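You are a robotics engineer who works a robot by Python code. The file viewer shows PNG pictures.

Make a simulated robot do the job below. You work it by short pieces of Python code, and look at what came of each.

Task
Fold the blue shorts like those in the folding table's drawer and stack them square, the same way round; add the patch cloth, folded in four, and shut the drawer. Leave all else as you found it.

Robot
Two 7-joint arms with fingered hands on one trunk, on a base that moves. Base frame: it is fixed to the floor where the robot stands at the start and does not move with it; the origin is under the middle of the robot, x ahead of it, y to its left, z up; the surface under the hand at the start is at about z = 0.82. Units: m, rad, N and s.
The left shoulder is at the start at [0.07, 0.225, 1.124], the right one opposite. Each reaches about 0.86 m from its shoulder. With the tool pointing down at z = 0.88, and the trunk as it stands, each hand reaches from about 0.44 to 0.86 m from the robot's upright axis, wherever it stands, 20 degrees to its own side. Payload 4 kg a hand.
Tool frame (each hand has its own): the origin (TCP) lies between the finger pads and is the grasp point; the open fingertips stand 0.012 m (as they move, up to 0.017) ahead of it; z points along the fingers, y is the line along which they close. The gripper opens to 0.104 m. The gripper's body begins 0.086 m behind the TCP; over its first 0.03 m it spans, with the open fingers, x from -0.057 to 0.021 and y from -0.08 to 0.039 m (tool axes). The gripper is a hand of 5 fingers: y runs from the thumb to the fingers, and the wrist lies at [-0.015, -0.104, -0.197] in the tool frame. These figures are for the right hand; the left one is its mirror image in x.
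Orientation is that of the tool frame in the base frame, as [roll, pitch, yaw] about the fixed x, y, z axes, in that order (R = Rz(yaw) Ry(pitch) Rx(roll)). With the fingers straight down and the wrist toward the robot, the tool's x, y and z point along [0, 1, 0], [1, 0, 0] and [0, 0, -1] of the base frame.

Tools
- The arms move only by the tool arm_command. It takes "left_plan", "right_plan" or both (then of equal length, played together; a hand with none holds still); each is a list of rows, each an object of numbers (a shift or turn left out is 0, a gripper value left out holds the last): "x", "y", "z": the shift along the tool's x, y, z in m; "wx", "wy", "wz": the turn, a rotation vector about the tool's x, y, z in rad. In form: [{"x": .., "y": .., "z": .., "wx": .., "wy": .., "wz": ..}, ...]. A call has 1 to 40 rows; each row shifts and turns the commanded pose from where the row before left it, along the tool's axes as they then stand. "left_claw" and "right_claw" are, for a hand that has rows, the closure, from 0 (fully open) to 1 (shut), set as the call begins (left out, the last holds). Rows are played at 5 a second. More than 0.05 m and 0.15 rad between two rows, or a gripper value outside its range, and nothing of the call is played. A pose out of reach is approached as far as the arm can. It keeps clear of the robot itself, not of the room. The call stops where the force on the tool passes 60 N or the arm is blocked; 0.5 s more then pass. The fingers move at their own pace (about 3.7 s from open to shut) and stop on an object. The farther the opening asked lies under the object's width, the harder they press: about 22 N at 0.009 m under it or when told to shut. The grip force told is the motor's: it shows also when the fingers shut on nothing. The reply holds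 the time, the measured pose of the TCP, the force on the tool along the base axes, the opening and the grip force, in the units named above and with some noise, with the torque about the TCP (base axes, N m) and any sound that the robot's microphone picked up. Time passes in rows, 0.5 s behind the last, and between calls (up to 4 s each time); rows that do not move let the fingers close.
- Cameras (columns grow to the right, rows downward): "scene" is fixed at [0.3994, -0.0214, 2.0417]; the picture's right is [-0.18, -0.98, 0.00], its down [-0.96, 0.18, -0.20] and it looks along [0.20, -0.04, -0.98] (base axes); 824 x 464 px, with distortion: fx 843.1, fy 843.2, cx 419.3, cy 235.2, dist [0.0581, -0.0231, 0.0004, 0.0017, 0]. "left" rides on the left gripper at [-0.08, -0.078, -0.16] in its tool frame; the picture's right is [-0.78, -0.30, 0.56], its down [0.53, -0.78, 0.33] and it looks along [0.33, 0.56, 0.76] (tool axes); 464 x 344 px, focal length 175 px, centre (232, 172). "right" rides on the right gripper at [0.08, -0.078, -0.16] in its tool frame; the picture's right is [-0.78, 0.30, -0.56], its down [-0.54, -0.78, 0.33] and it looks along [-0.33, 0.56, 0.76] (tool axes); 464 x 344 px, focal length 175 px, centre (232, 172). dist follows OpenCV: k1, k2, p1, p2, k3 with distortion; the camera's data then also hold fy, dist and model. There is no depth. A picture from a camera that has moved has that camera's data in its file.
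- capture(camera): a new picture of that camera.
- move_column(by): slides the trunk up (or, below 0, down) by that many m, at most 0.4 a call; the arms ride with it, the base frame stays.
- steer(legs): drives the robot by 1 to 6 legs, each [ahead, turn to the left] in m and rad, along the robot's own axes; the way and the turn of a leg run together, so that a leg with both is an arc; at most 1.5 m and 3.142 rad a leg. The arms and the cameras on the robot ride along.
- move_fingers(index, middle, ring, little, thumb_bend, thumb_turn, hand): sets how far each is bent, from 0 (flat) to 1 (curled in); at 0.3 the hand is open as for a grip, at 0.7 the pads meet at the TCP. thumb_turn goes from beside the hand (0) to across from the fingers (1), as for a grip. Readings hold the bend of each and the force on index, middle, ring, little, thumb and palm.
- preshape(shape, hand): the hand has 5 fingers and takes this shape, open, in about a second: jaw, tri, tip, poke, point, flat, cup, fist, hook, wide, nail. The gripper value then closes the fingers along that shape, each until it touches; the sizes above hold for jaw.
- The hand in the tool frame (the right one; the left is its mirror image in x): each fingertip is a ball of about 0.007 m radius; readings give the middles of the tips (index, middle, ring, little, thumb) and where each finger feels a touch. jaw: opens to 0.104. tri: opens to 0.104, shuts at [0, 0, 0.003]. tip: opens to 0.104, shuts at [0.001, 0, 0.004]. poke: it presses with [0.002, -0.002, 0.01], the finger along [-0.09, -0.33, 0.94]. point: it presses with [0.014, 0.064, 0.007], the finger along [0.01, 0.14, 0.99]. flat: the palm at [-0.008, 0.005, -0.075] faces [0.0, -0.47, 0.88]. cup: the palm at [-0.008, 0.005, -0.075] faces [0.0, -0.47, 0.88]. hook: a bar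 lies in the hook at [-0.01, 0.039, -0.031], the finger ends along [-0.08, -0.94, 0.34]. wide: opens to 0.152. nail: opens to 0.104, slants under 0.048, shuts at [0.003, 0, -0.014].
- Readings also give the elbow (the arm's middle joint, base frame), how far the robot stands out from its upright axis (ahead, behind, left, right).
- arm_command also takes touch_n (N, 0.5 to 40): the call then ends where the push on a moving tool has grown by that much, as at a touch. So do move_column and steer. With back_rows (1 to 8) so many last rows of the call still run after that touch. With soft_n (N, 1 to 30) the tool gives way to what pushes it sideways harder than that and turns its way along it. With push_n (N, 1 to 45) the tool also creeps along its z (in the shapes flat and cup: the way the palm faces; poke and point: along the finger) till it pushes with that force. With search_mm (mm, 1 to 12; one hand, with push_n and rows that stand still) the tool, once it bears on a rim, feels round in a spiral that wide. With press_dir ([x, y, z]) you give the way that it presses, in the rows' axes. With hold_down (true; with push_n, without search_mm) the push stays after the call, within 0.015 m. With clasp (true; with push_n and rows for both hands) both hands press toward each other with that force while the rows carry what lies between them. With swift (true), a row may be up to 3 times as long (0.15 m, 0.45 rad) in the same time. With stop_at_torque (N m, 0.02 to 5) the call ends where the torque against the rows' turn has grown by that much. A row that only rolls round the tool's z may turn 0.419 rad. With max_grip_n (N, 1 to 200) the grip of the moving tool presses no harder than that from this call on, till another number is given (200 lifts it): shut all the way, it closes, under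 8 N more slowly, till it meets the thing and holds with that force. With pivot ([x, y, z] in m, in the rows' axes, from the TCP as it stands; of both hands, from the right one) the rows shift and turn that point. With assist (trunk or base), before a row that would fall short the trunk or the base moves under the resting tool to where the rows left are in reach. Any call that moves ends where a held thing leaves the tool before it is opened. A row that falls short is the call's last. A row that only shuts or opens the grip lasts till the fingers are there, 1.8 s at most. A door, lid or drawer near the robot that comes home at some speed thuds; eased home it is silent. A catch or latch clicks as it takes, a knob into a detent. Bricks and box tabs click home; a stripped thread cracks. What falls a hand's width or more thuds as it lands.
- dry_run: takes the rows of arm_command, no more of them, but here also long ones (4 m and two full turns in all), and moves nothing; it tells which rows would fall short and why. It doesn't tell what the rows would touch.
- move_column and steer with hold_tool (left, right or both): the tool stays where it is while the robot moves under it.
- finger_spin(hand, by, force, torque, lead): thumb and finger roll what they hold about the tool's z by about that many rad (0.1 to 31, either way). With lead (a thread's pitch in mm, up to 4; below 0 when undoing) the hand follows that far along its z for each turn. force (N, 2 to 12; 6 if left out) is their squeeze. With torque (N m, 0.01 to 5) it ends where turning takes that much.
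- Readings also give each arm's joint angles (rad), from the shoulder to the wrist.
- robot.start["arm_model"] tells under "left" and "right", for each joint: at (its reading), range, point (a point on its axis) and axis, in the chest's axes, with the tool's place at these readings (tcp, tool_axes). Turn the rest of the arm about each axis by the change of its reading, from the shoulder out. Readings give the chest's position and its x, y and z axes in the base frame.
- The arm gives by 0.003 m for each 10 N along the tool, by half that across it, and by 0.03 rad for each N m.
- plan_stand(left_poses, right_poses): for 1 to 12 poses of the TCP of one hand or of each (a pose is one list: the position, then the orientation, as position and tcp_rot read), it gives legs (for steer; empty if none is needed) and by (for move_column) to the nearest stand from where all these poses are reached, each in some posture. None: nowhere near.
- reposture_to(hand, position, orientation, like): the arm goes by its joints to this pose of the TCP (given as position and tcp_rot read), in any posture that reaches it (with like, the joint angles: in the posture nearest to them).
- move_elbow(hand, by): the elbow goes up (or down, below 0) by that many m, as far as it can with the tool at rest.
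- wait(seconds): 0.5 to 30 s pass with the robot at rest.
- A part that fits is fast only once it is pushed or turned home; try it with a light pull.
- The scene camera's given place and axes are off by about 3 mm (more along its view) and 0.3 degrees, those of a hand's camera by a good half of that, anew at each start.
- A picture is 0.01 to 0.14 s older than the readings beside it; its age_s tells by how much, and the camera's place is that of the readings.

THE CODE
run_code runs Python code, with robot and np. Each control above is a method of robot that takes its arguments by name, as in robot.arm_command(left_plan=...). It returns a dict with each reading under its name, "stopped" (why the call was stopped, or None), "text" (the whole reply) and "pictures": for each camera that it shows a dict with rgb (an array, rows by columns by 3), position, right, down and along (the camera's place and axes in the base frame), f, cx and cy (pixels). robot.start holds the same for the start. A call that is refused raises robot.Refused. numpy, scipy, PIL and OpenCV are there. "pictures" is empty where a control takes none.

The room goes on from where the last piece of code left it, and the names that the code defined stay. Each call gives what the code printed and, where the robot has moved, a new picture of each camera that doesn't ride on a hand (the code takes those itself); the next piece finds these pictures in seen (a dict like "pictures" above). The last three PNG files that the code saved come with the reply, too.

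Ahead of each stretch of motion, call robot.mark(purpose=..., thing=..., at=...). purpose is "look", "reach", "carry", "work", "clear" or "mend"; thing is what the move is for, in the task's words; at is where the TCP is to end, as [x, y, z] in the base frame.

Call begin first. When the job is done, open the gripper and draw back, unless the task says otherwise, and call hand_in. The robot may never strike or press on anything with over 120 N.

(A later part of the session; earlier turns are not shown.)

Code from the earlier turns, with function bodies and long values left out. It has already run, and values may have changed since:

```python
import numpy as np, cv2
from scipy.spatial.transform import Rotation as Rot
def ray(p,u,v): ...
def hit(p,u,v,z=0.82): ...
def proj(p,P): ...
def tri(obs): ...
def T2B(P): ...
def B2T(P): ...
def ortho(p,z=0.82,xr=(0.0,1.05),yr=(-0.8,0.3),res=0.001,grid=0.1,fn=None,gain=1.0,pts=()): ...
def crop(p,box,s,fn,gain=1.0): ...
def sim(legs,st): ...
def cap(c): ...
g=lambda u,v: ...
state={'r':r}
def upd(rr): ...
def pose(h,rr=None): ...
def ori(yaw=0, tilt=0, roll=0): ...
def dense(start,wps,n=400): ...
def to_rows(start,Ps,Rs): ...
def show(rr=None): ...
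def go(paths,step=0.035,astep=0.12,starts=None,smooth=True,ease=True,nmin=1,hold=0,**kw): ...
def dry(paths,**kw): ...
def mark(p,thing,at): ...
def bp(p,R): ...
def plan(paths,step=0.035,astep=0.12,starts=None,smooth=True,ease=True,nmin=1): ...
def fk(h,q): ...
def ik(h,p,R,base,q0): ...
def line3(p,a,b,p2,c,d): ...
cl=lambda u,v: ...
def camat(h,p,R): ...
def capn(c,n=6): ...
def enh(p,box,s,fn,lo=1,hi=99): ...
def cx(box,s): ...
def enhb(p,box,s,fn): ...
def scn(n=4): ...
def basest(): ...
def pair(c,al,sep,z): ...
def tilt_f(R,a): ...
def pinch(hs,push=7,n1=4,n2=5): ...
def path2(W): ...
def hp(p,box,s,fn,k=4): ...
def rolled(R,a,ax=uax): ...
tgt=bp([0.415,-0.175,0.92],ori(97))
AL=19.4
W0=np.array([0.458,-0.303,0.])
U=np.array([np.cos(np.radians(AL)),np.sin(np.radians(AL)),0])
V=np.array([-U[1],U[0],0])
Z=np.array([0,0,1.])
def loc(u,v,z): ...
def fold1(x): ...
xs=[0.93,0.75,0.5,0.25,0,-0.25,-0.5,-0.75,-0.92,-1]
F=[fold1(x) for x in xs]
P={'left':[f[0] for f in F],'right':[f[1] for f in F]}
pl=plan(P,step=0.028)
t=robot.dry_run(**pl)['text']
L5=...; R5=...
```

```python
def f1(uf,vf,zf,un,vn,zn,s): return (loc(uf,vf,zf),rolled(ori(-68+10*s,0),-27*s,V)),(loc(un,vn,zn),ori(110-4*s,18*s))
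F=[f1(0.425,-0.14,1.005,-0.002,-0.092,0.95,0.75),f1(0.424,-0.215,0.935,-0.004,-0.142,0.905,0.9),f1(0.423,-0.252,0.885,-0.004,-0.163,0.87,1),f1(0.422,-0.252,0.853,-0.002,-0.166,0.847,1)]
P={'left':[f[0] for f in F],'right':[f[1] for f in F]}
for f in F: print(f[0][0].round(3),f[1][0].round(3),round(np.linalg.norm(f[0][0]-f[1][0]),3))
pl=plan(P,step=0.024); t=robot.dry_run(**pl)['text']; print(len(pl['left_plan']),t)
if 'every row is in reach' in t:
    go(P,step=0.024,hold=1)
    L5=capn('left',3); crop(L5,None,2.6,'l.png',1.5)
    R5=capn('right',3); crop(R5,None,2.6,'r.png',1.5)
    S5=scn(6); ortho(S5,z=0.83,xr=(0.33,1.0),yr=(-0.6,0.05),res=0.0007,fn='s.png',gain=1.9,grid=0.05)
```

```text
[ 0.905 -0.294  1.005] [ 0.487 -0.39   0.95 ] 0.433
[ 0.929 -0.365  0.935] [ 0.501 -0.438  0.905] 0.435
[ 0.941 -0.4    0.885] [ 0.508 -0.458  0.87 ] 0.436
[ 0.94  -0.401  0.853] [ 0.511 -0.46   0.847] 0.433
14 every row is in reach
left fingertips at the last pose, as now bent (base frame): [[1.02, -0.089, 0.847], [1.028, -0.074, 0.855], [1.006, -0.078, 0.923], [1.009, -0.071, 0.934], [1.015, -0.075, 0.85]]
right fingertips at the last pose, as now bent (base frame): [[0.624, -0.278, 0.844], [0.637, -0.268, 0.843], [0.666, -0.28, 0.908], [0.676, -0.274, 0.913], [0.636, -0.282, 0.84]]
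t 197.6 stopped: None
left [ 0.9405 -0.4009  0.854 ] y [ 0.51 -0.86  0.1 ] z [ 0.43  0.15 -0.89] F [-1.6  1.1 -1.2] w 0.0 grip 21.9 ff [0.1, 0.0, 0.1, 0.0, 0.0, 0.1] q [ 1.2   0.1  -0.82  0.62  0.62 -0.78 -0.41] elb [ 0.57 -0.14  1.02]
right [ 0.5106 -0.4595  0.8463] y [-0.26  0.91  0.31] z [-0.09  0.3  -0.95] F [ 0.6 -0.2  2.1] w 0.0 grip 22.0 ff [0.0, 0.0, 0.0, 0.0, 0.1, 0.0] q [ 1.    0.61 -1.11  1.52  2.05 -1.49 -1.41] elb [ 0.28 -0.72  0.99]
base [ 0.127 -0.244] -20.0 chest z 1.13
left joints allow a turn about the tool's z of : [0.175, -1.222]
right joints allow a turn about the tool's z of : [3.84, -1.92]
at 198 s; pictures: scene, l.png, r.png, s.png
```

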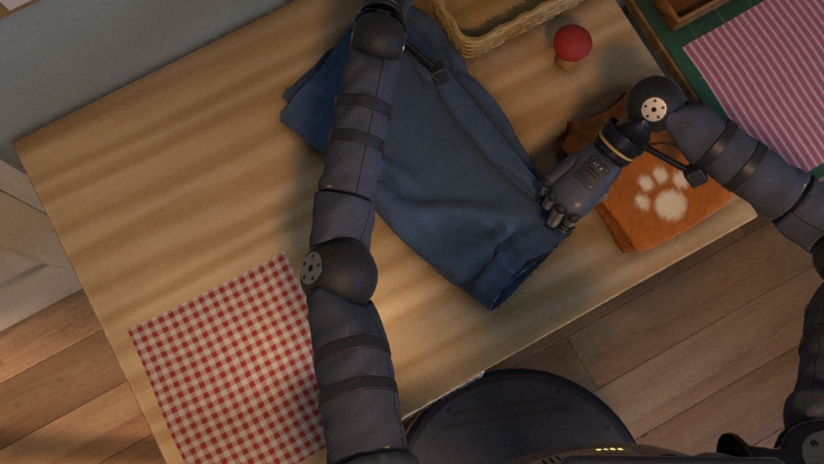

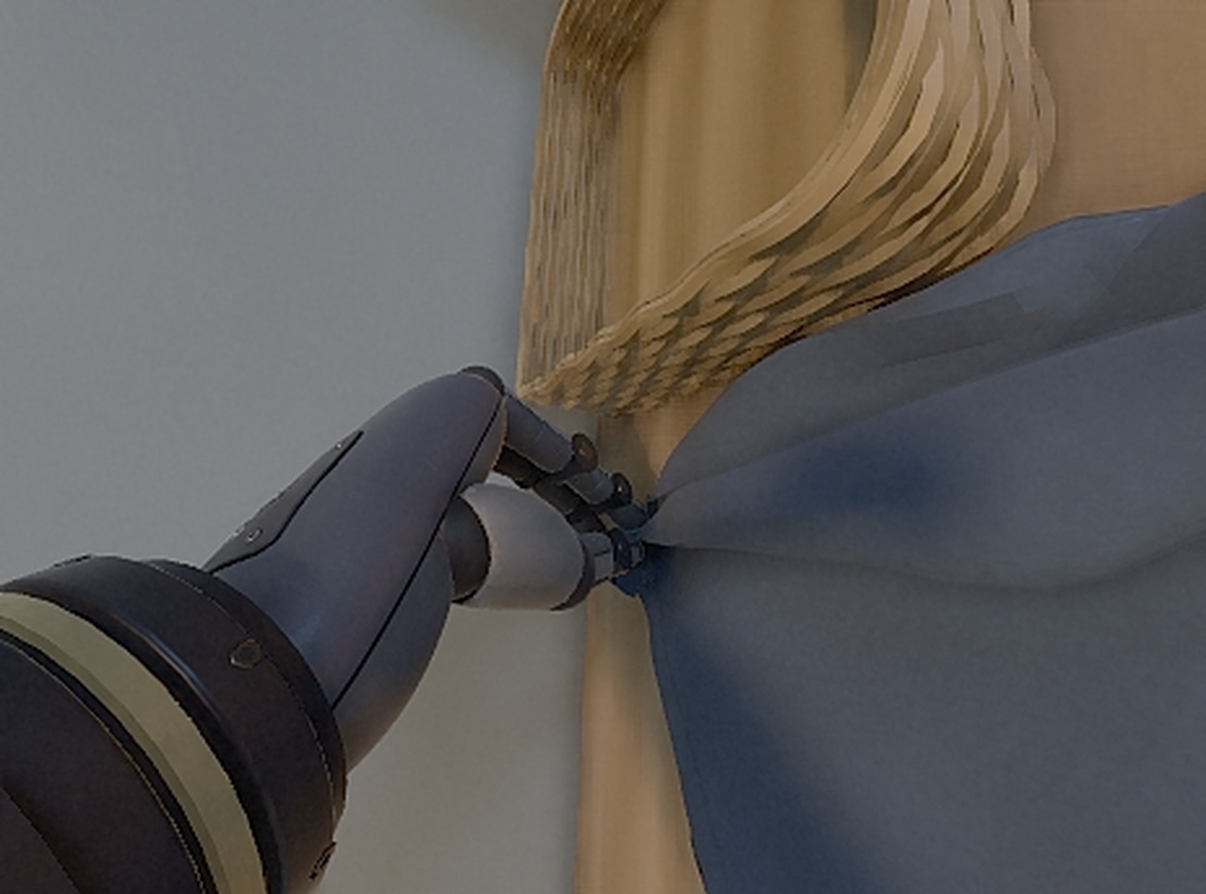

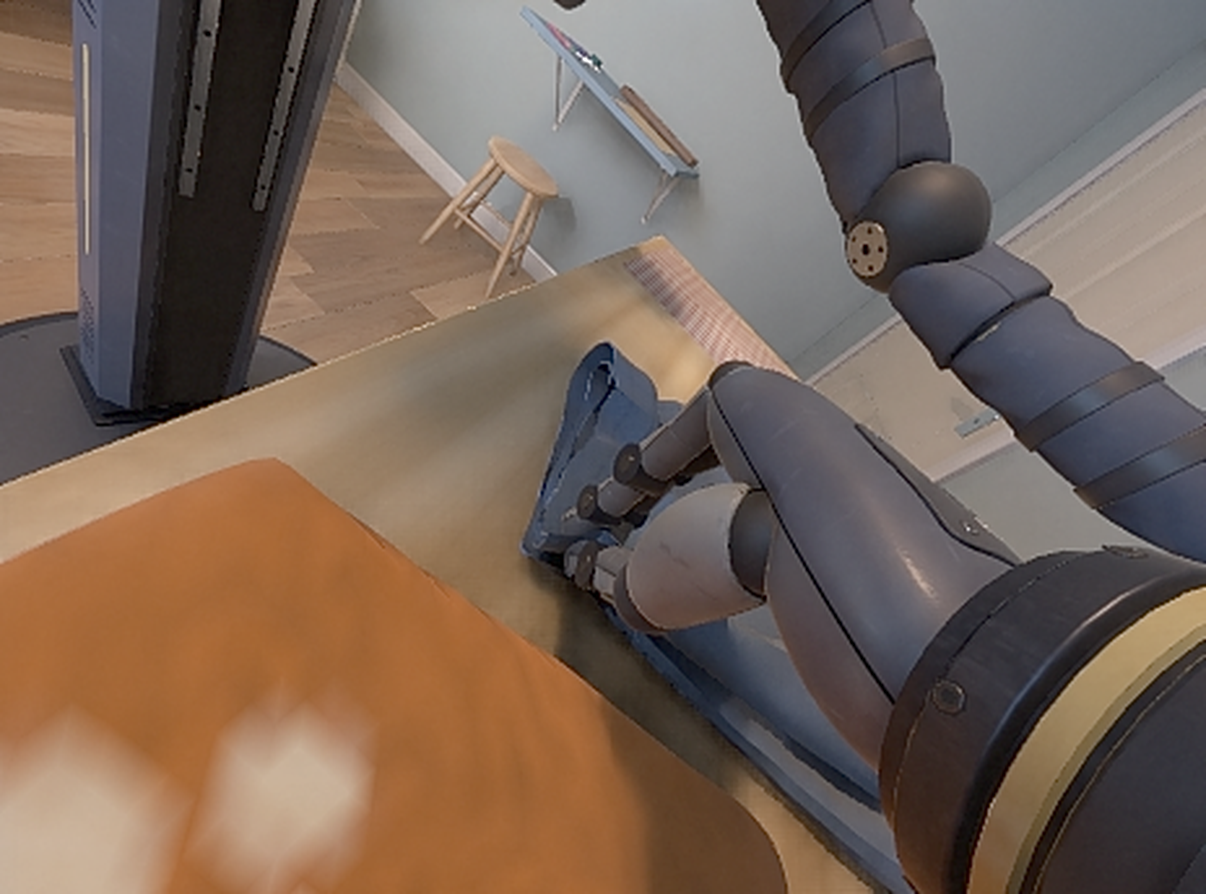

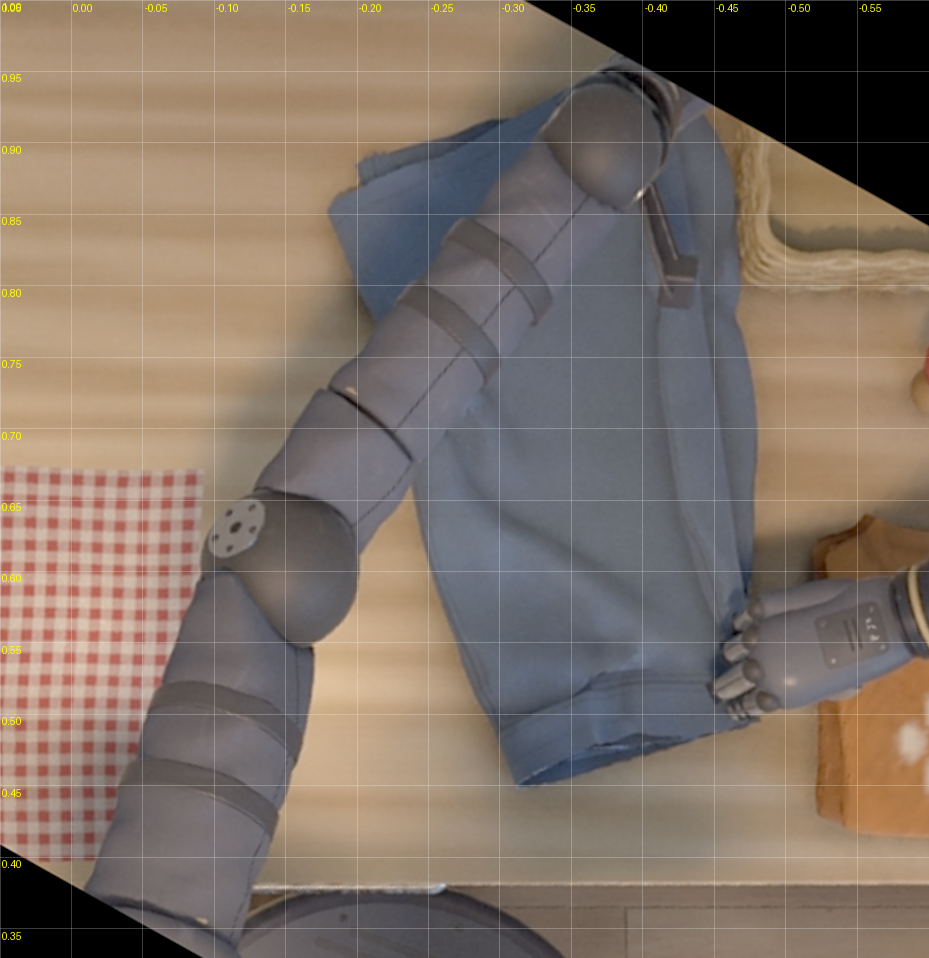

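```python
mark('clear',"the blue shorts",[0.66,-0.17,0.96])
upd(robot.arm_command(left_plan=[dict(x=0)]*2,right_plan=[dict(x=0)]*2,left_claw=0.68,right_claw=0.66))
Ol=pose('left')[1]; Or=pose('right')[1]
go({'left':[([0.932,-0.398,0.885],Ol),([0.85,-0.33,0.94],rolled(ori(-52),-15,V)),([0.68,-0.19,0.96],ori(-45,3))],
    'right':[([0.512,-0.464,0.88],Or),([0.50,-0.485,0.93],ori(85,12)),([0.48,-0.51,0.96],ori(60,5))]},step=0.035)
L5=capn('left',4); crop(L5,None,2.6,'l.png',1.5)
R5=capn('right',4); crop(R5,None,2.6,'r.png',1.5)
S5=scn(8); ortho(S5,z=0.83,xr=(0.38,1.0),yr=(-0.55,-0.1),res=0.0006,fn='s.png',gain=1.9,grid=0.05);
```

```text
t 202.5 stopped: None
left [ 0.6801 -0.1893  0.9603] y [ 0.7  -0.71  0.05] z [ 0.03 -0.04 -1.  ] F [ 0.1  1.  -1.5] w 0.034 grip 0.1 ff [0.1, 0.0, 0.1, 0.0, 0.0, 0.0] q [ 0.7   0.92 -0.38  2.13  1.08 -1.5   0.32] elb [0.49 0.14 0.98]
right [ 0.4803 -0.51    0.9601] y [0.49 0.86 0.09] z [ 0.04  0.08 -1.  ] F [ 1.  -0.2  0.1] w 0.0348 grip 0.0 ff [0.0, 0.0, 0.0, 0.0, 0.0, 0.0] q [ 1.2   1.02 -1.06  2.11  1.77 -1.14 -0.4 ] elb [ 0.19 -0.8   1.07]
base [ 0.127 -0.244] -20.0 chest z 1.1298
left joints allow a turn about the tool's z of : [3.316, -2.443]
right joints allow a turn about the tool's z of : [2.793, -2.967]
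at 202 s; pictures: scene, l.png, r.png, s.png
```

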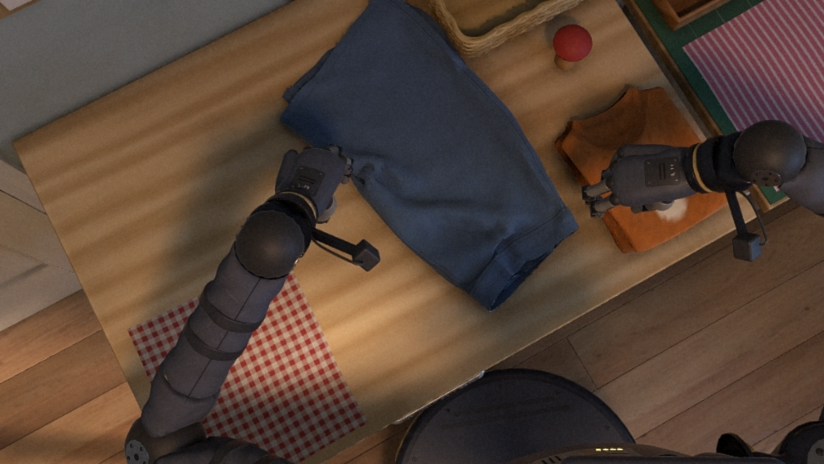

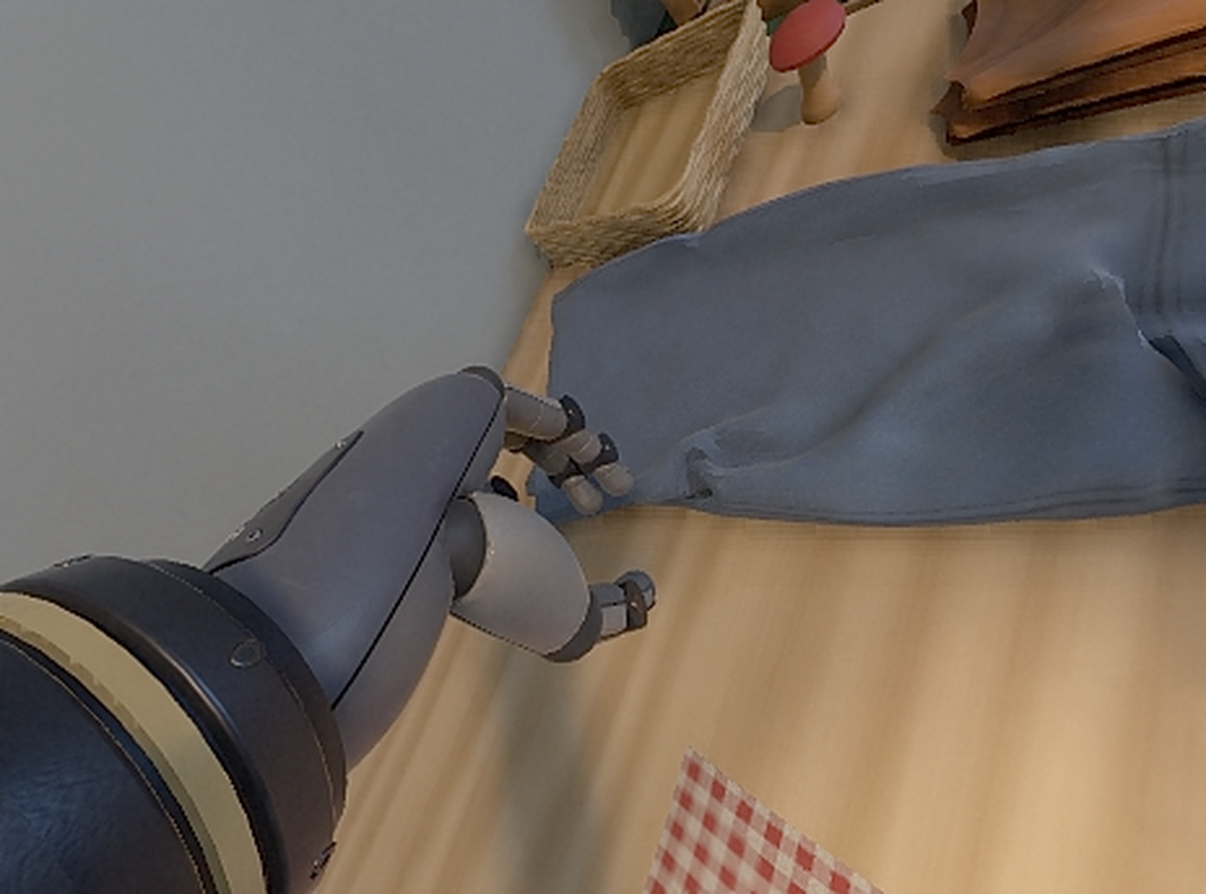

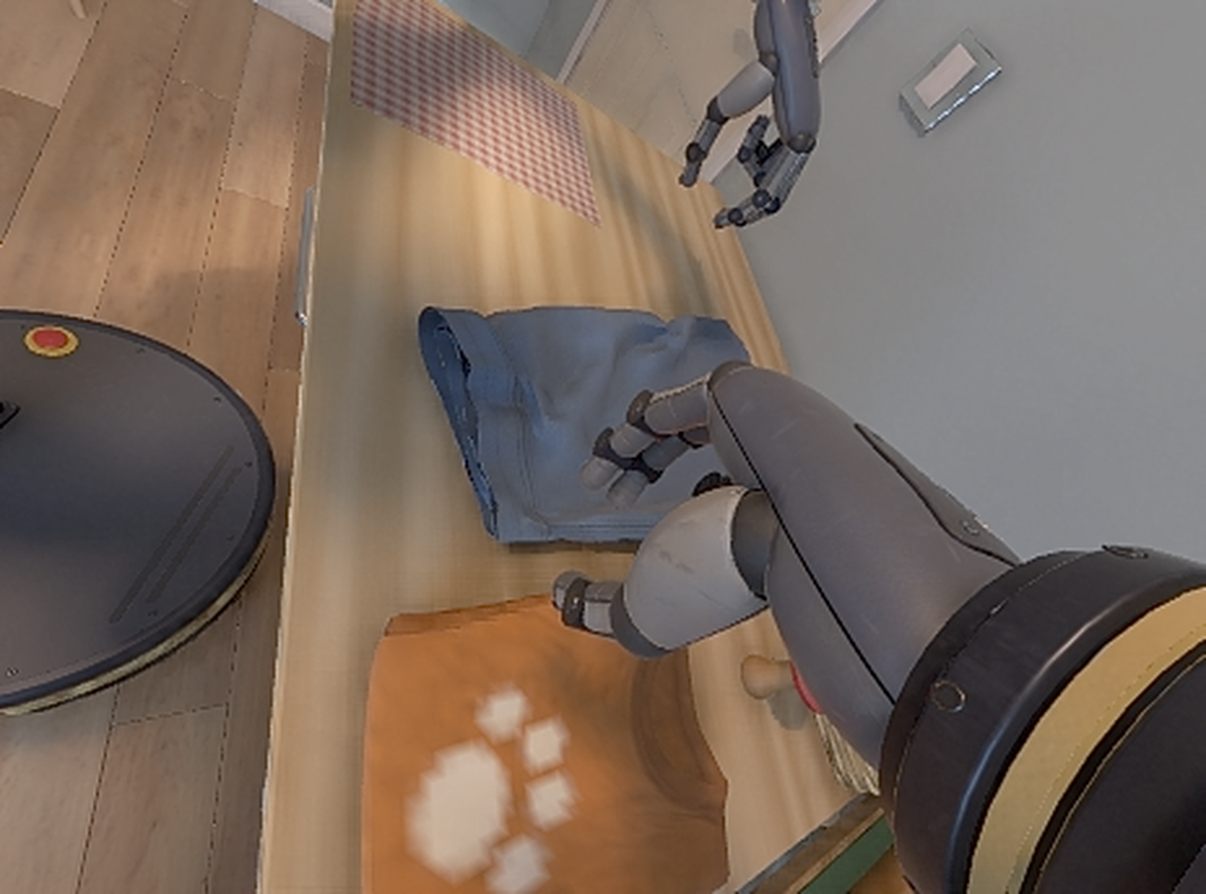

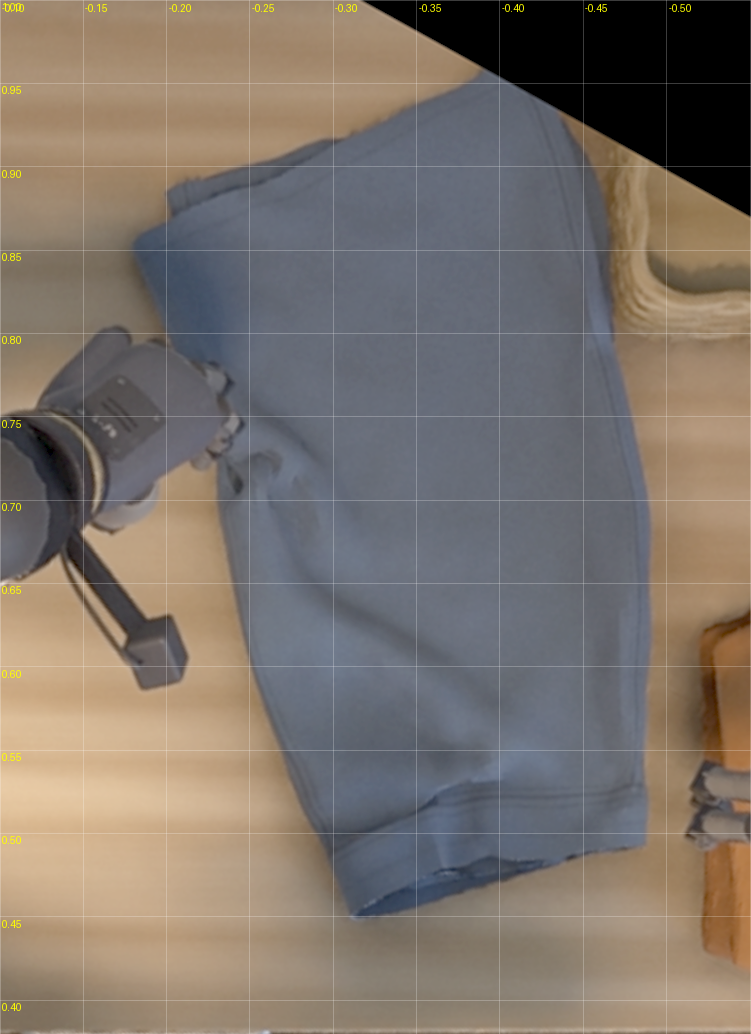

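```python
Sfold=S5
mark('reach',"the drawer's handle",[0.38,-0.19,0.737])
b=basest(); st=[b[0],b[1],np.radians(b[2])]
print(sim([[-0.435,-st[2]]],st))
upd(robot.steer(legs=[[-0.435,float(-st[2])]])); show()
L6,R6=capn('left',3),capn('right',3); crop(L6,None,2.6,'l.png',1.4); crop(R6,None,2.6,'r.png',1.4)
ortho(L6,z=0.822,xr=(0.25,0.75),yr=(-0.45,0.25),res=0.0007,fn='c.png',gain=1.4,grid=0.05);
```

```text
[-0.29953311 -0.16869034  0.        ]
t 205.7 stopped: None
left [0.2035 0.0738 0.9599] y [ 0.91 -0.42  0.05] z [ 0.04 -0.02 -1.  ] F [-1.5 -0.3  0.5] w 0.034 grip 0.0 ff [0.0, 0.0, 0.0, 0.0, 0.1, 0.1] q [ 0.7   0.92 -0.39  2.13  1.08 -1.51  0.32] elb [-0.08  0.31  0.98]
right [ 0.1274 -0.2961  0.9598] y [0.16 0.98 0.09] z [ 0.01  0.09 -1.  ] F [ 0.   0.7 -0.8] w 0.0348 grip 0.0 ff [0.0, 0.0, 0.1, 0.1, 0.0, 0.0] q [ 1.2   1.02 -1.06  2.11  1.77 -1.14 -0.4 ] elb [-0.05 -0.67  1.07]
base [-0.303 -0.17 ] 0.2 chest z 1.1298
at 206 s; pictures: scene, l.png, r.png, c.png
```

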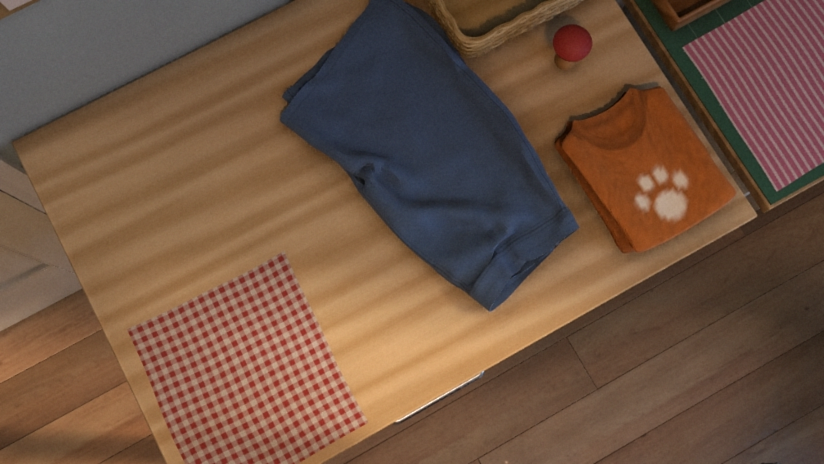

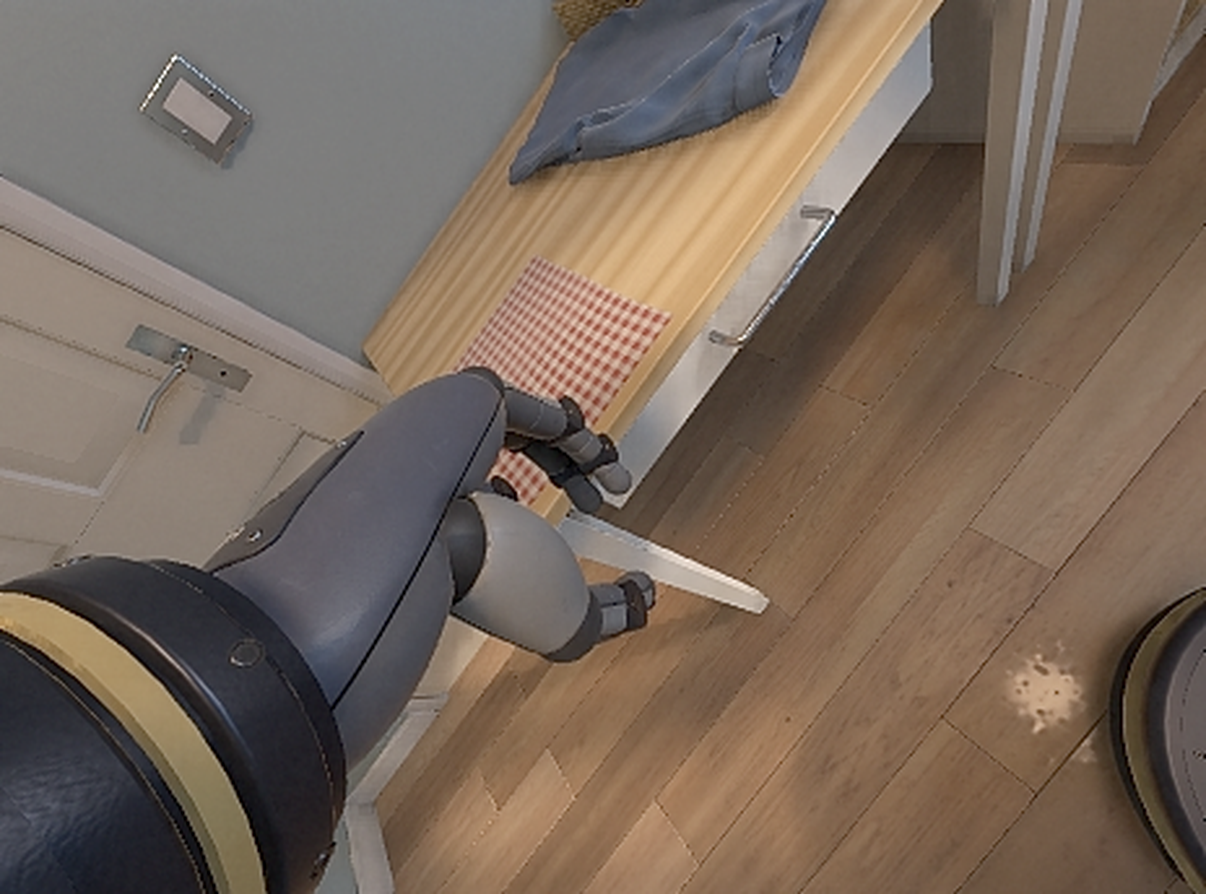

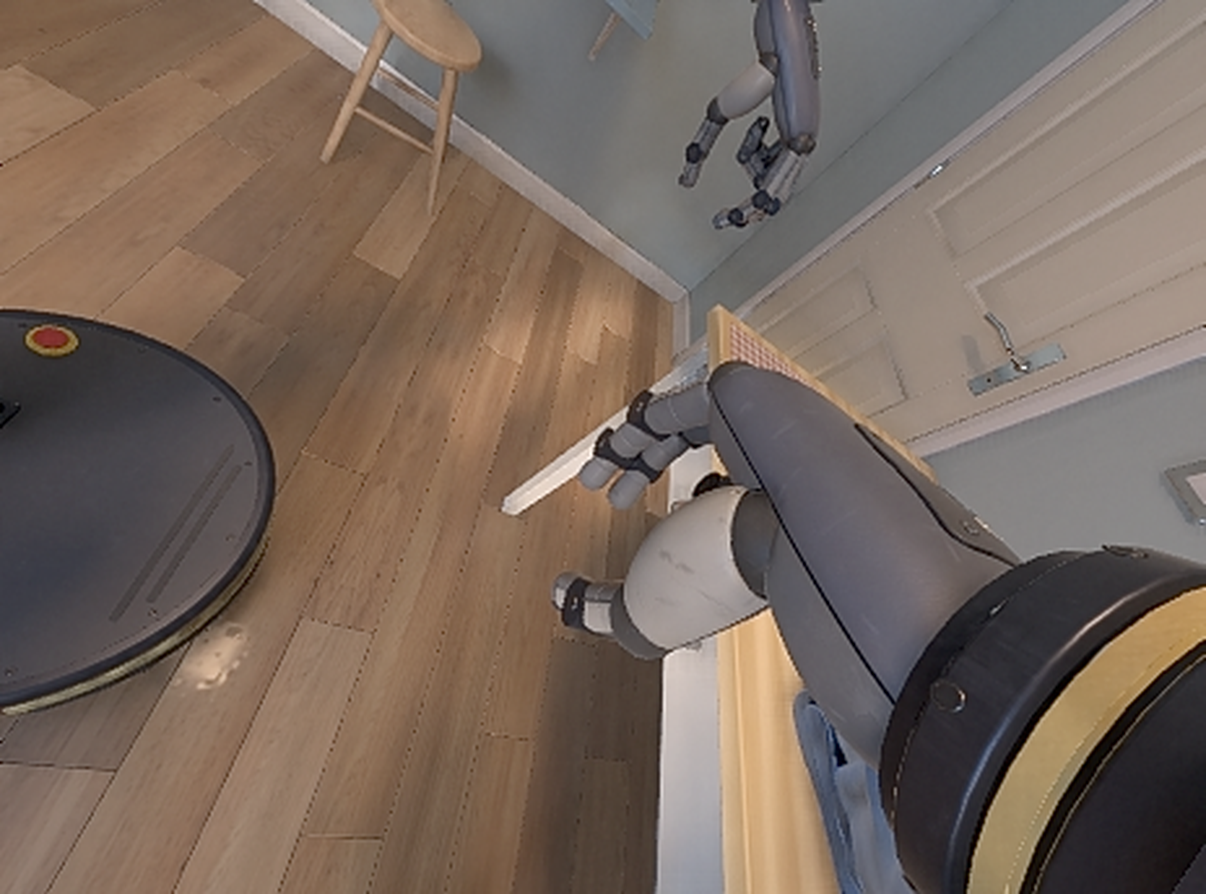

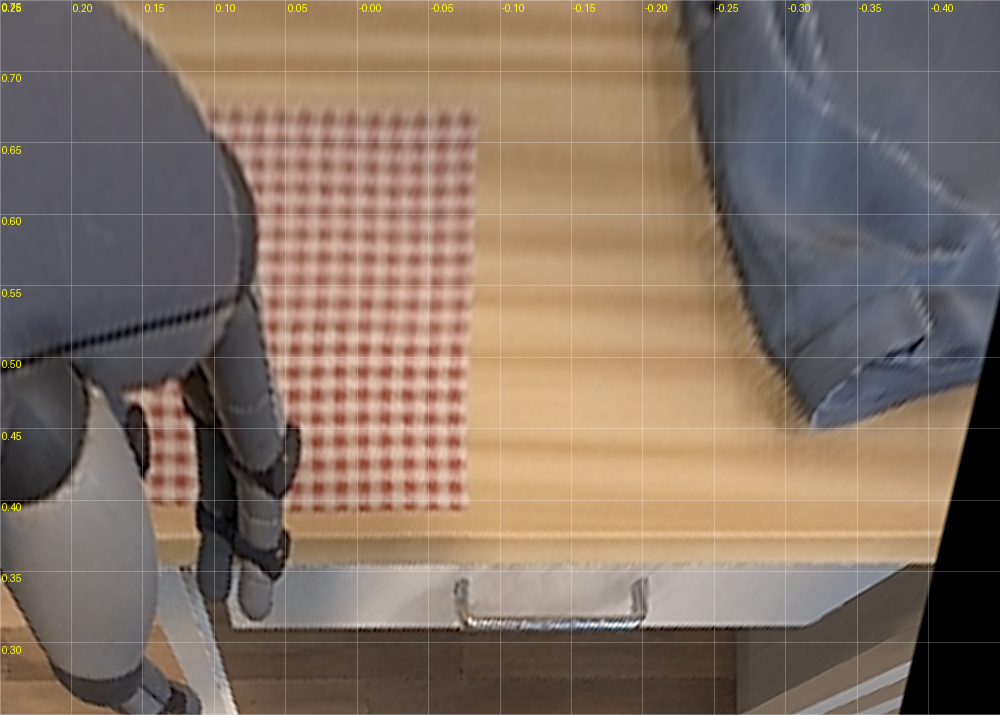

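```python
G=cx((0,0),2.6)
for uv in [(752,326),(785,283),(820,235)]: print(B2T(hit(L6,*G(*uv),0.7376)).round(4))
OH=ori(0,78)
dry({'left':[([0.25,-0.06,0.84],ori(-12,40)),([0.315,-0.178,0.745],OH),([0.38,-0.18,0.736],OH),([0.0,-0.18,0.736],OH)]},step=0.045)
```

```text
[ 0.3773 -0.1285  0.7376]
[ 0.3763 -0.182   0.7376]
[ 0.3771 -0.2404  0.7376]
rows 23
every row is in reach
left fingertips at the last pose, as now bent (base frame): [[0.068, -0.176, 0.759], [0.062, -0.159, 0.759], [-0.005, -0.165, 0.741], [-0.014, -0.156, 0.741], [0.055, -0.171, 0.711]]
at 206 s; pictures: scene
```

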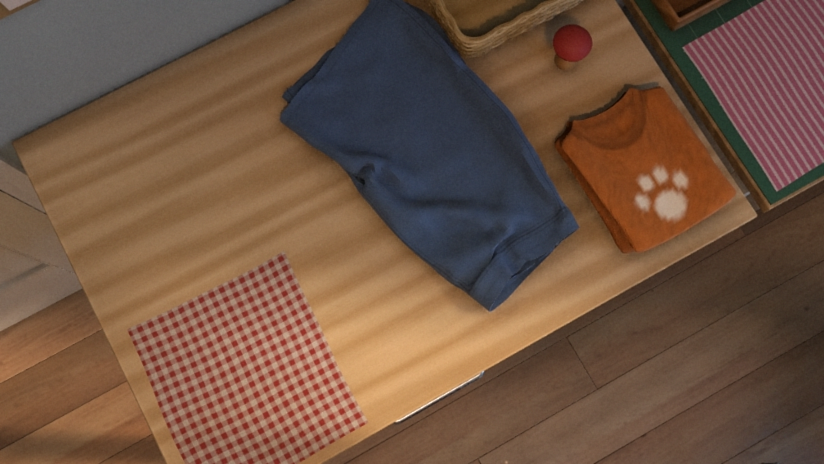

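```python
go({'left':[([0.25,-0.06,0.84],ori(-12,40)),([0.315,-0.178,0.745],OH),([0.36,-0.182,0.737],OH),([0.383,-0.182,0.7355],OH)]},step=0.03,left_claw=0.66)
if state['r']['stopped'] is None:
    upd(robot.arm_command(left_plan=[dict(x=0)]*3,left_claw=1.0)); show(); print(state['r']['left_fingertips'])
    L6=cap('left'); crop(L6,None,2.2,'l.png',1.4)
```

```text
t 210.5 stopped: None
left [ 0.3733 -0.182   0.7375] y [0.2  0.   0.98] z [ 0.98 -0.   -0.2 ] F [-2.   0.8 -4. ] w 0.0352 grip 0.1 ff [0.1, 0.0, 0.1, 0.0, 0.0, 0.1] q [ 0.67 -0.21 -1.36  0.33 -1.66 -1.3   2.6 ] elb [-0.03 -0.03  0.88]
right [ 0.1269 -0.2958  0.9602] y [0.16 0.98 0.09] z [ 0.01  0.09 -1.  ] F [ 0.4 -0.3 -1.3] w 0.0348 grip 0.1 ff [0.0, 0.0, 0.0, 0.0, 0.0, 0.0] q [ 1.2   1.02 -1.06  2.11  1.78 -1.14 -0.4 ] elb [-0.05 -0.67  1.07]
base [-0.303 -0.17 ] 0.2 chest z 1.1294
left hand out of reach, approached as far as the arm can : row 16 (row 16: the arm would meet the robot's body; short by 0.009 m and 0.0 rad)
left joints allow a turn about the tool's z of : [3.84, 0.0]
t 212.9 stopped: None
left [ 0.3739 -0.1813  0.7379] y [0.2  0.01 0.98] z [ 0.98  0.   -0.2 ] F [-0.9  1.6 -1.9] w 0.0056 grip 22.4 ff [13.4, 9.7, 0.1, 0.0, 20.2, 0.0] q [ 0.67 -0.21 -1.35  0.33 -1.66 -1.3   2.6 ] elb [-0.03 -0.03  0.88]
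right [ 0.127  -0.296   0.9601] y [0.16 0.98 0.09] z [ 0.01  0.09 -1.  ] F [ 0.5 -0.2 -1.2] w 0.0348 grip 0.1 ff [0.1, 0.0, 0.0, 0.0, 0.1, 0.0] q [ 1.2   1.02 -1.06  2.11  1.78 -1.14 -0.4 ] elb [-0.05 -0.67  1.07]
base [-0.303 -0.17 ] 0.2 chest z 1.1294
left_mean force : [-1.96, 1.02, -2.13]
left_touch : [[-0.0121, 0.0055, 0.0035], [0.0089, 0.0052, 0.0034], None, None, [-0.0005, -0.0056, 0.0024]]
right_mean force : [0.51, 0.01, -1.28]
left joints allow a turn about the tool's z of : [3.84, 0.0]
[[-0.0127, 0.0098, 0.006], [0.0088, 0.0104, 0.003], [0.0252, -0.0069, -0.0628], [0.0362, -0.0065, -0.069], [-0.0007, -0.0115, 0.0015]]
at 213 s; pictures: scene, l.png
```

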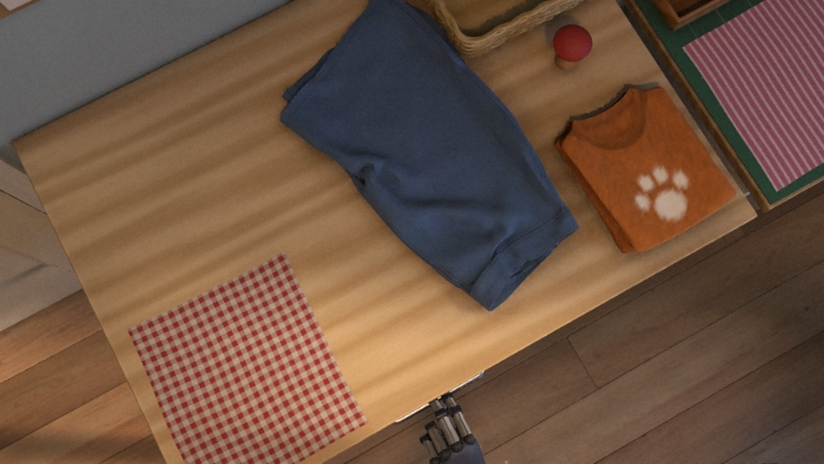

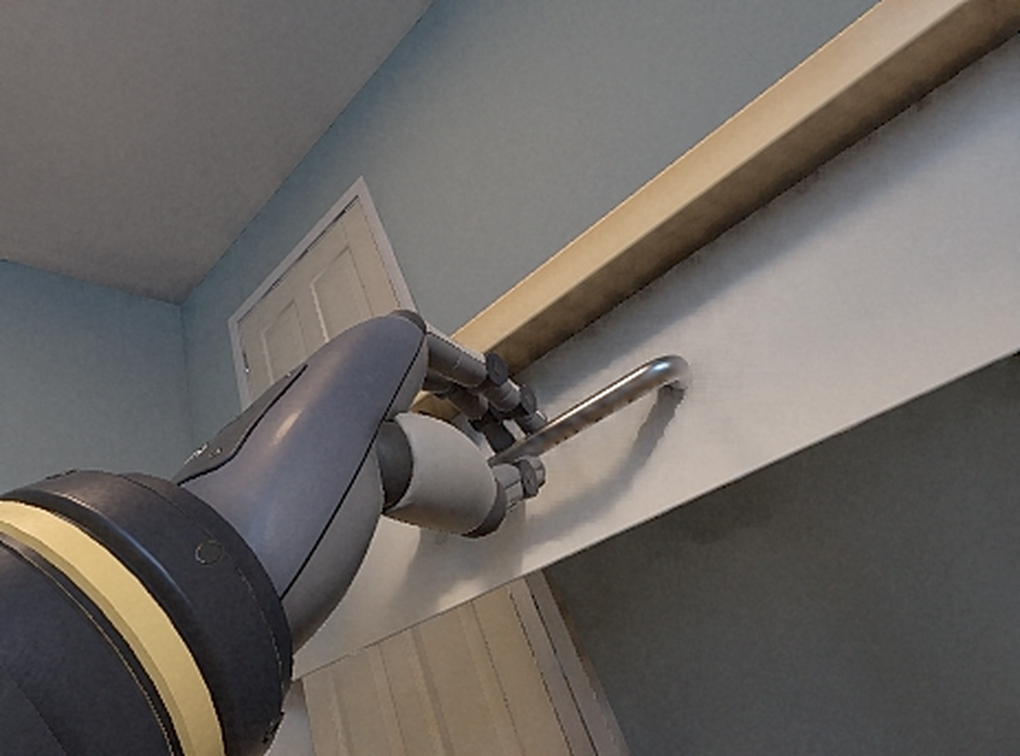

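```python
p,R=pose('left')
mark('work',"the folding table's drawer",[-0.01,p[1],p[2]])
go({'left':[([0.025,p[1],p[2]],None)]},step=0.026,soft_n=10)
if state['r']['stopped'] is None and state['r']['left_gripper_width']>0.002:
    p,R=pose('left')
    go({'left':[([-0.015,p[1],p[2]],None)]},step=0.006,ease=False,touch_n=8)
R6=capn('right',4); crop(R6,None,2.6,'r.png',1.4)
ortho(R6,z=0.726,xr=(-0.02,0.45),yr=(-0.35,0.15),res=0.0005,fn='c.png',gain=1.3,grid=0.05);
```

```text
t 216.4 stopped: None
left [ 0.0241 -0.1825  0.7379] y [0.21 0.   0.98] z [ 0.98 -0.   -0.21] F [ 2.9 -1.8 -4.6] w 0.0052 grip 21.6 ff [11.4, 9.6, 0.0, 0.0, 20.1, 0.0] q [ 0.06  0.24 -1.54  1.45 -1.93 -1.67  1.93] elb [-0.21  0.12  0.8 ]
right [ 0.1272 -0.2968  0.9599] y [0.16 0.98 0.09] z [ 0.01  0.09 -1.  ] F [ 0.6 -0.3 -1.5] w 0.0348 grip 0.1 ff [0.0, 0.0, 0.0, 0.0, 0.0, 0.1] q [ 1.2   1.02 -1.06  2.11  1.78 -1.14 -0.4 ] elb [-0.05 -0.67  1.07]
base [-0.303 -0.17 ] 0.2 chest z 1.1294
left_touch : [[-0.0103, 0.0055, 0.0047], [0.0086, 0.0056, 0.0026], None, None, [-0.0009, -0.0057, 0.003]]
left joints allow a turn about the tool's z of : [4.538, -1.222]
t 218.2 stopped: stopped in row 6 (left hand): the force on the tool changed by as much as was asked; the commanded pose now lies on the row's line, as far along as the tool got
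left [ 0.0027 -0.1815  0.738 ] y [0.21 0.   0.98] z [ 0.98 -0.   -0.21] F [-3.7  1.  -2.3] w 0.0028 grip 20.7 ff [0.0, 0.0, 0.1, 0.0, 0.1, 0.0] q [ 0.03  0.24 -1.56  1.46 -1.96 -1.7   1.92] elb [-0.22  0.12  0.8 ]
right [ 0.1271 -0.296   0.9599] y [0.16 0.98 0.09] z [ 0.01  0.09 -1.  ] F [-0.3  0.5 -1.3] w 0.0348 grip 0.1 ff [0.0, 0.0, 0.1, 0.1, 0.0, 0.0] q [ 1.2   1.02 -1.06  2.11  1.78 -1.14 -0.4 ] elb [-0.05 -0.67  1.07]
base [-0.303 -0.17 ] 0.2 chest z 1.1294
left joints allow a turn about the tool's z of : [4.538, -1.222]
stopped in row 6 (left hand) : the force on the tool changed by as much as was asked; the commanded pose now lies on the row's line, as far along as the tool got
at 218 s; pictures: scene, r.png, c.png
```

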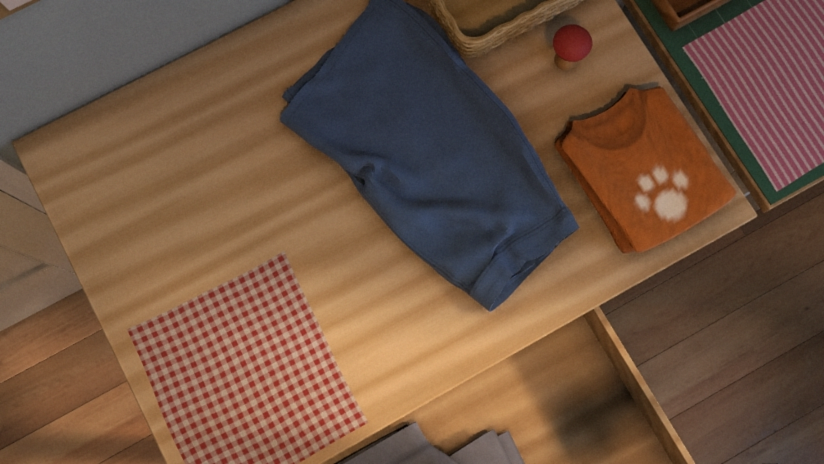

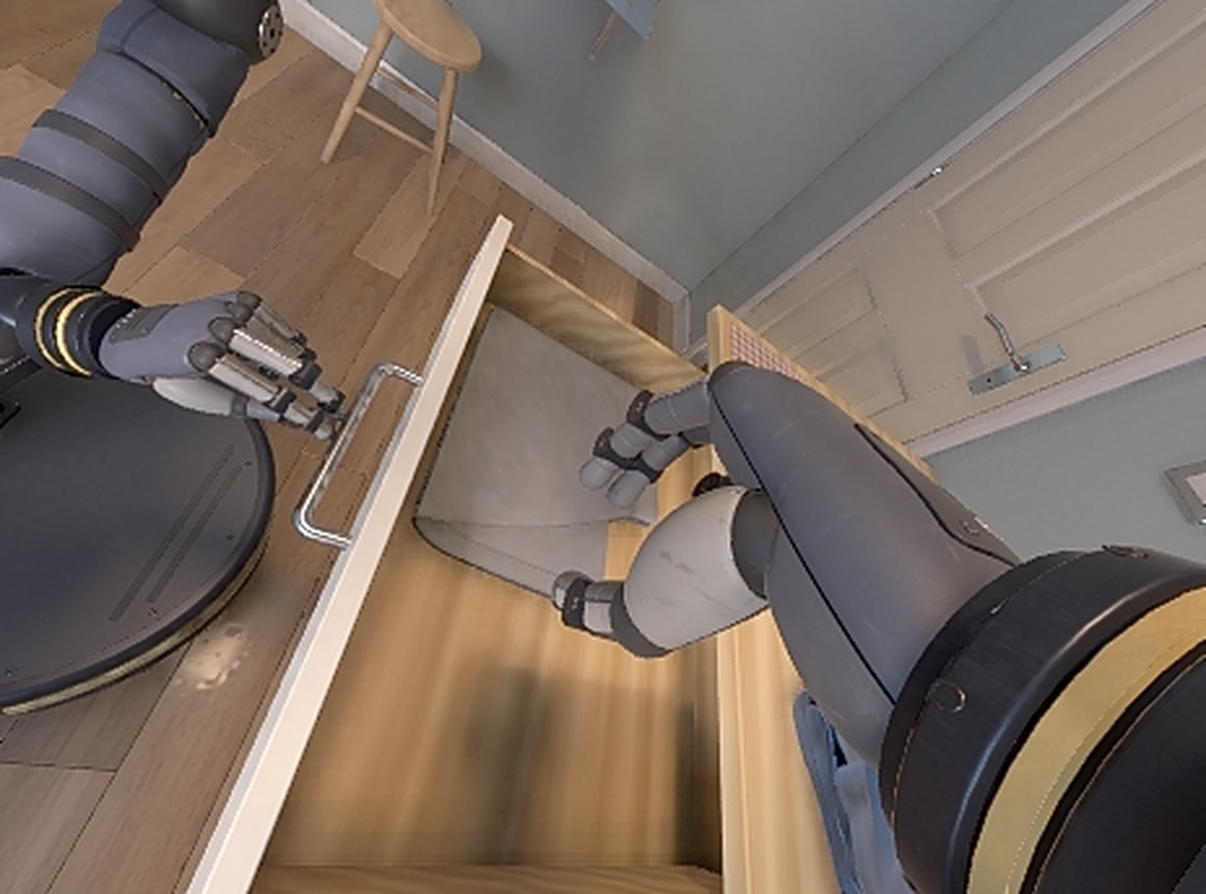

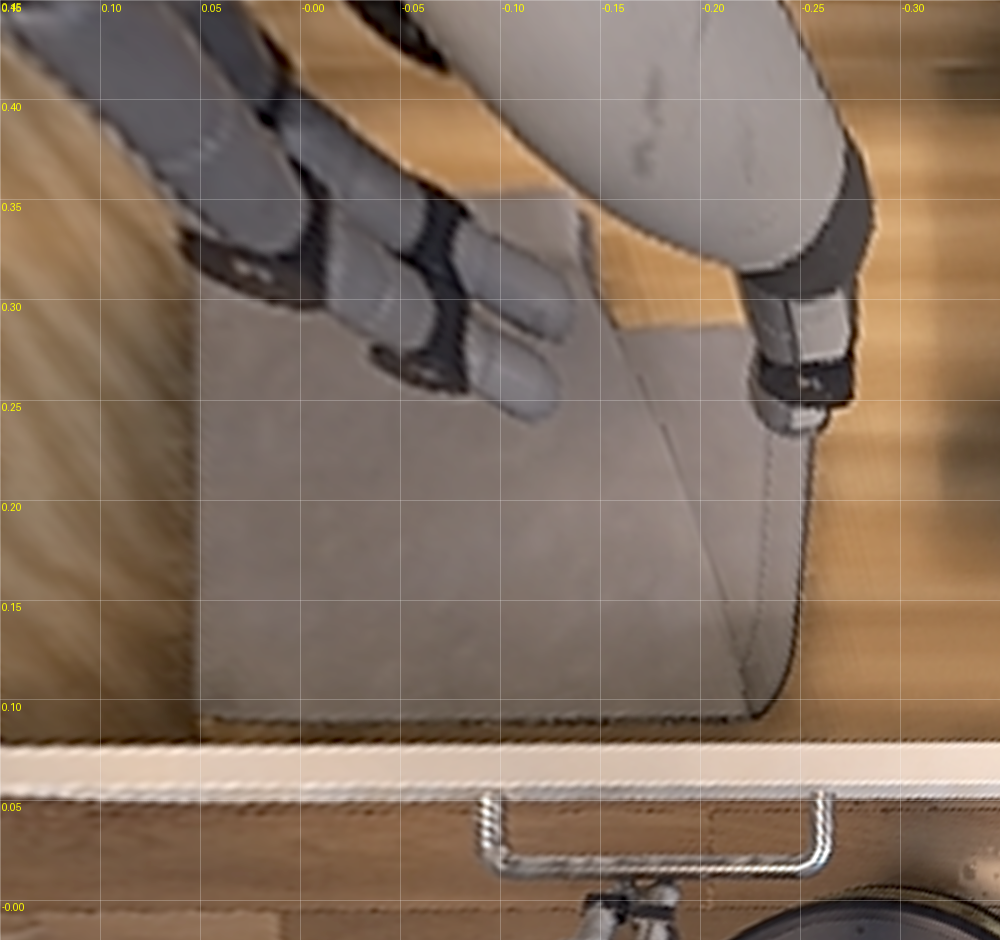

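```python
def pre(p,R,b1,b0=None):
    # the pose now that the drive from b0 to b1 turns into (p,R)
    b0=b0 or basest()
    R1_=Rot.from_euler('z',b1[2],degrees=True).as_matrix(); R0_=Rot.from_euler('z',b0[2],degrees=True).as_matrix(); M=R0_@R1_.T
    return M@(np.array(p,float)-[b1[0],b1[1],0])+[b0[0],b0[1],0], M@R
b=basest(); leg=[0.17,float(np.radians(-8.2))]
e=sim([leg],[b[0],b[1],np.radians(b[2])]); b1=(e[0],e[1],np.degrees(e[2]))
pl_,Ol=pre([0.462,-0.318,0.925],ori(-17,2),b1); pr_,Or=pre([0.497,-0.468,0.925],ori(45,2),b1)
print(b1,pl_,pr_)
pr0,Or0=pose('right')
P={'left':[([-0.005,-0.175,0.775],ori(0,74)),([0.03,-0.17,0.86],ori(-3,52)),([0.16,-0.19,0.92],ori(-7,22)),(pl_,Ol)],
   'right':[(pr0+[0.015,-0.02,0],ori(78,5)),(pr0+[0.06,-0.05,0],ori(71,4)),(pr0+[0.15,-0.065,-0.015],ori(61,3)),(pr_,Or)]}
pl=plan(P); t=robot.dry_run(**pl)['text']; print(len(pl['left_plan']),t)
if 'every row is in reach' in t:
    mark('reach',"the blue shorts' waistband",[0.462,-0.32,0.84])
    go(P,left_claw=0.66)
    upd(robot.steer(legs=[leg])); show()
    L6,R6=capn('left',3),capn('right',3); crop(L6,None,2.4,'l.png',1.4)
    a=ortho(L6,z=0.828,xr=(0.36,0.6),yr=(-0.54,-0.26),res=0.0003,fn='c.png',gain=1.5,grid=0.02)
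    a=ortho(R6,z=0.828,xr=(0.36,0.6),yr=(-0.54,-0.26),res=0.0003,fn='d.png',gain=1.5,grid=0.02)
```

```text
(np.float64(-0.1340184449150248), np.float64(-0.18128961746533714), np.float64(-7.99428009922208)) [ 0.30594253 -0.22005701  0.925     ] [ 0.36197904 -0.36353143  0.925     ]
15 left hand would fall short: row 6, 7, 8, 9, 10, 11, 12, 13, 14, 15 (row 6: the arm would meet the robot's body; short by 0.018 m and 0.087 rad; another posture of the arm reaches the last pose; with assist the robot looks for a place from which the rows are in reach)
left fingertips at the last pose, as now bent (base frame): [[0.368, -0.121, 0.922], [0.366, -0.102, 0.923], [0.351, -0.089, 0.99], [0.348, -0.077, 0.996], [0.363, -0.113, 0.927]]
right fingertips at the last pose, as now bent (base frame): [[0.459, -0.204, 0.922], [0.475, -0.209, 0.922], [0.479, -0.246, 0.98], [0.49, -0.251, 0.987], [0.45, -0.254, 0.922]]
at 218 s; pictures: scene
```

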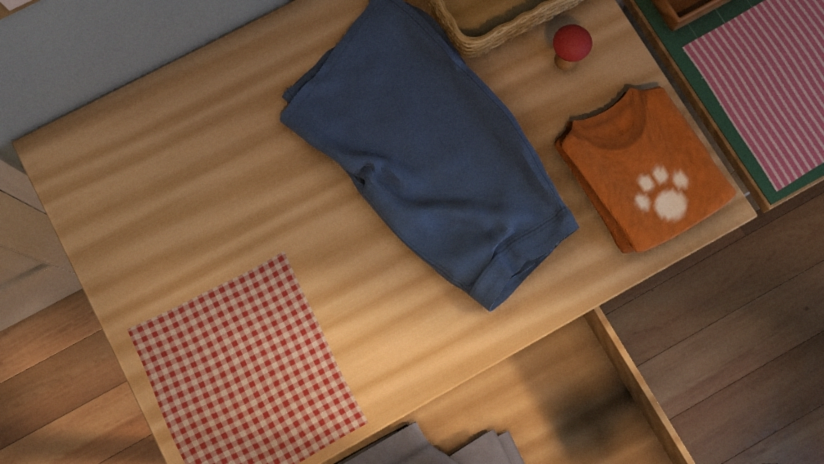

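```python
import inspect
show()
```

```text
t 218.2 stopped: stopped in row 6 (left hand): the force on the tool changed by as much as was asked; the commanded pose now lies on the row's line, as far along as the tool got
left [ 0.0027 -0.1815  0.738 ] y [0.21 0.   0.98] z [ 0.98 -0.   -0.21] F [-3.7  1.  -2.3] w 0.0028 grip 20.7 ff [0.0, 0.0, 0.1, 0.0, 0.1, 0.0] q [ 0.03  0.24 -1.56  1.46 -1.96 -1.7   1.92] elb [-0.22  0.12  0.8 ]
right [ 0.1271 -0.296   0.9599] y [0.16 0.98 0.09] z [ 0.01  0.09 -1.  ] F [-0.3  0.5 -1.3] w 0.0348 grip 0.1 ff [0.0, 0.0, 0.1, 0.1, 0.0, 0.0] q [ 1.2   1.02 -1.06  2.11  1.78 -1.14 -0.4 ] elb [-0.05 -0.67  1.07]
base [-0.303 -0.17 ] 0.2 chest z 1.1294
left joints allow a turn about the tool's z of : [4.538, -1.222]
stopped in row 6 (left hand) : the force on the tool changed by as much as was asked; the commanded pose now lies on the row's line, as far along as the tool got
at 218 s; pictures: none, as the robot has not moved
```

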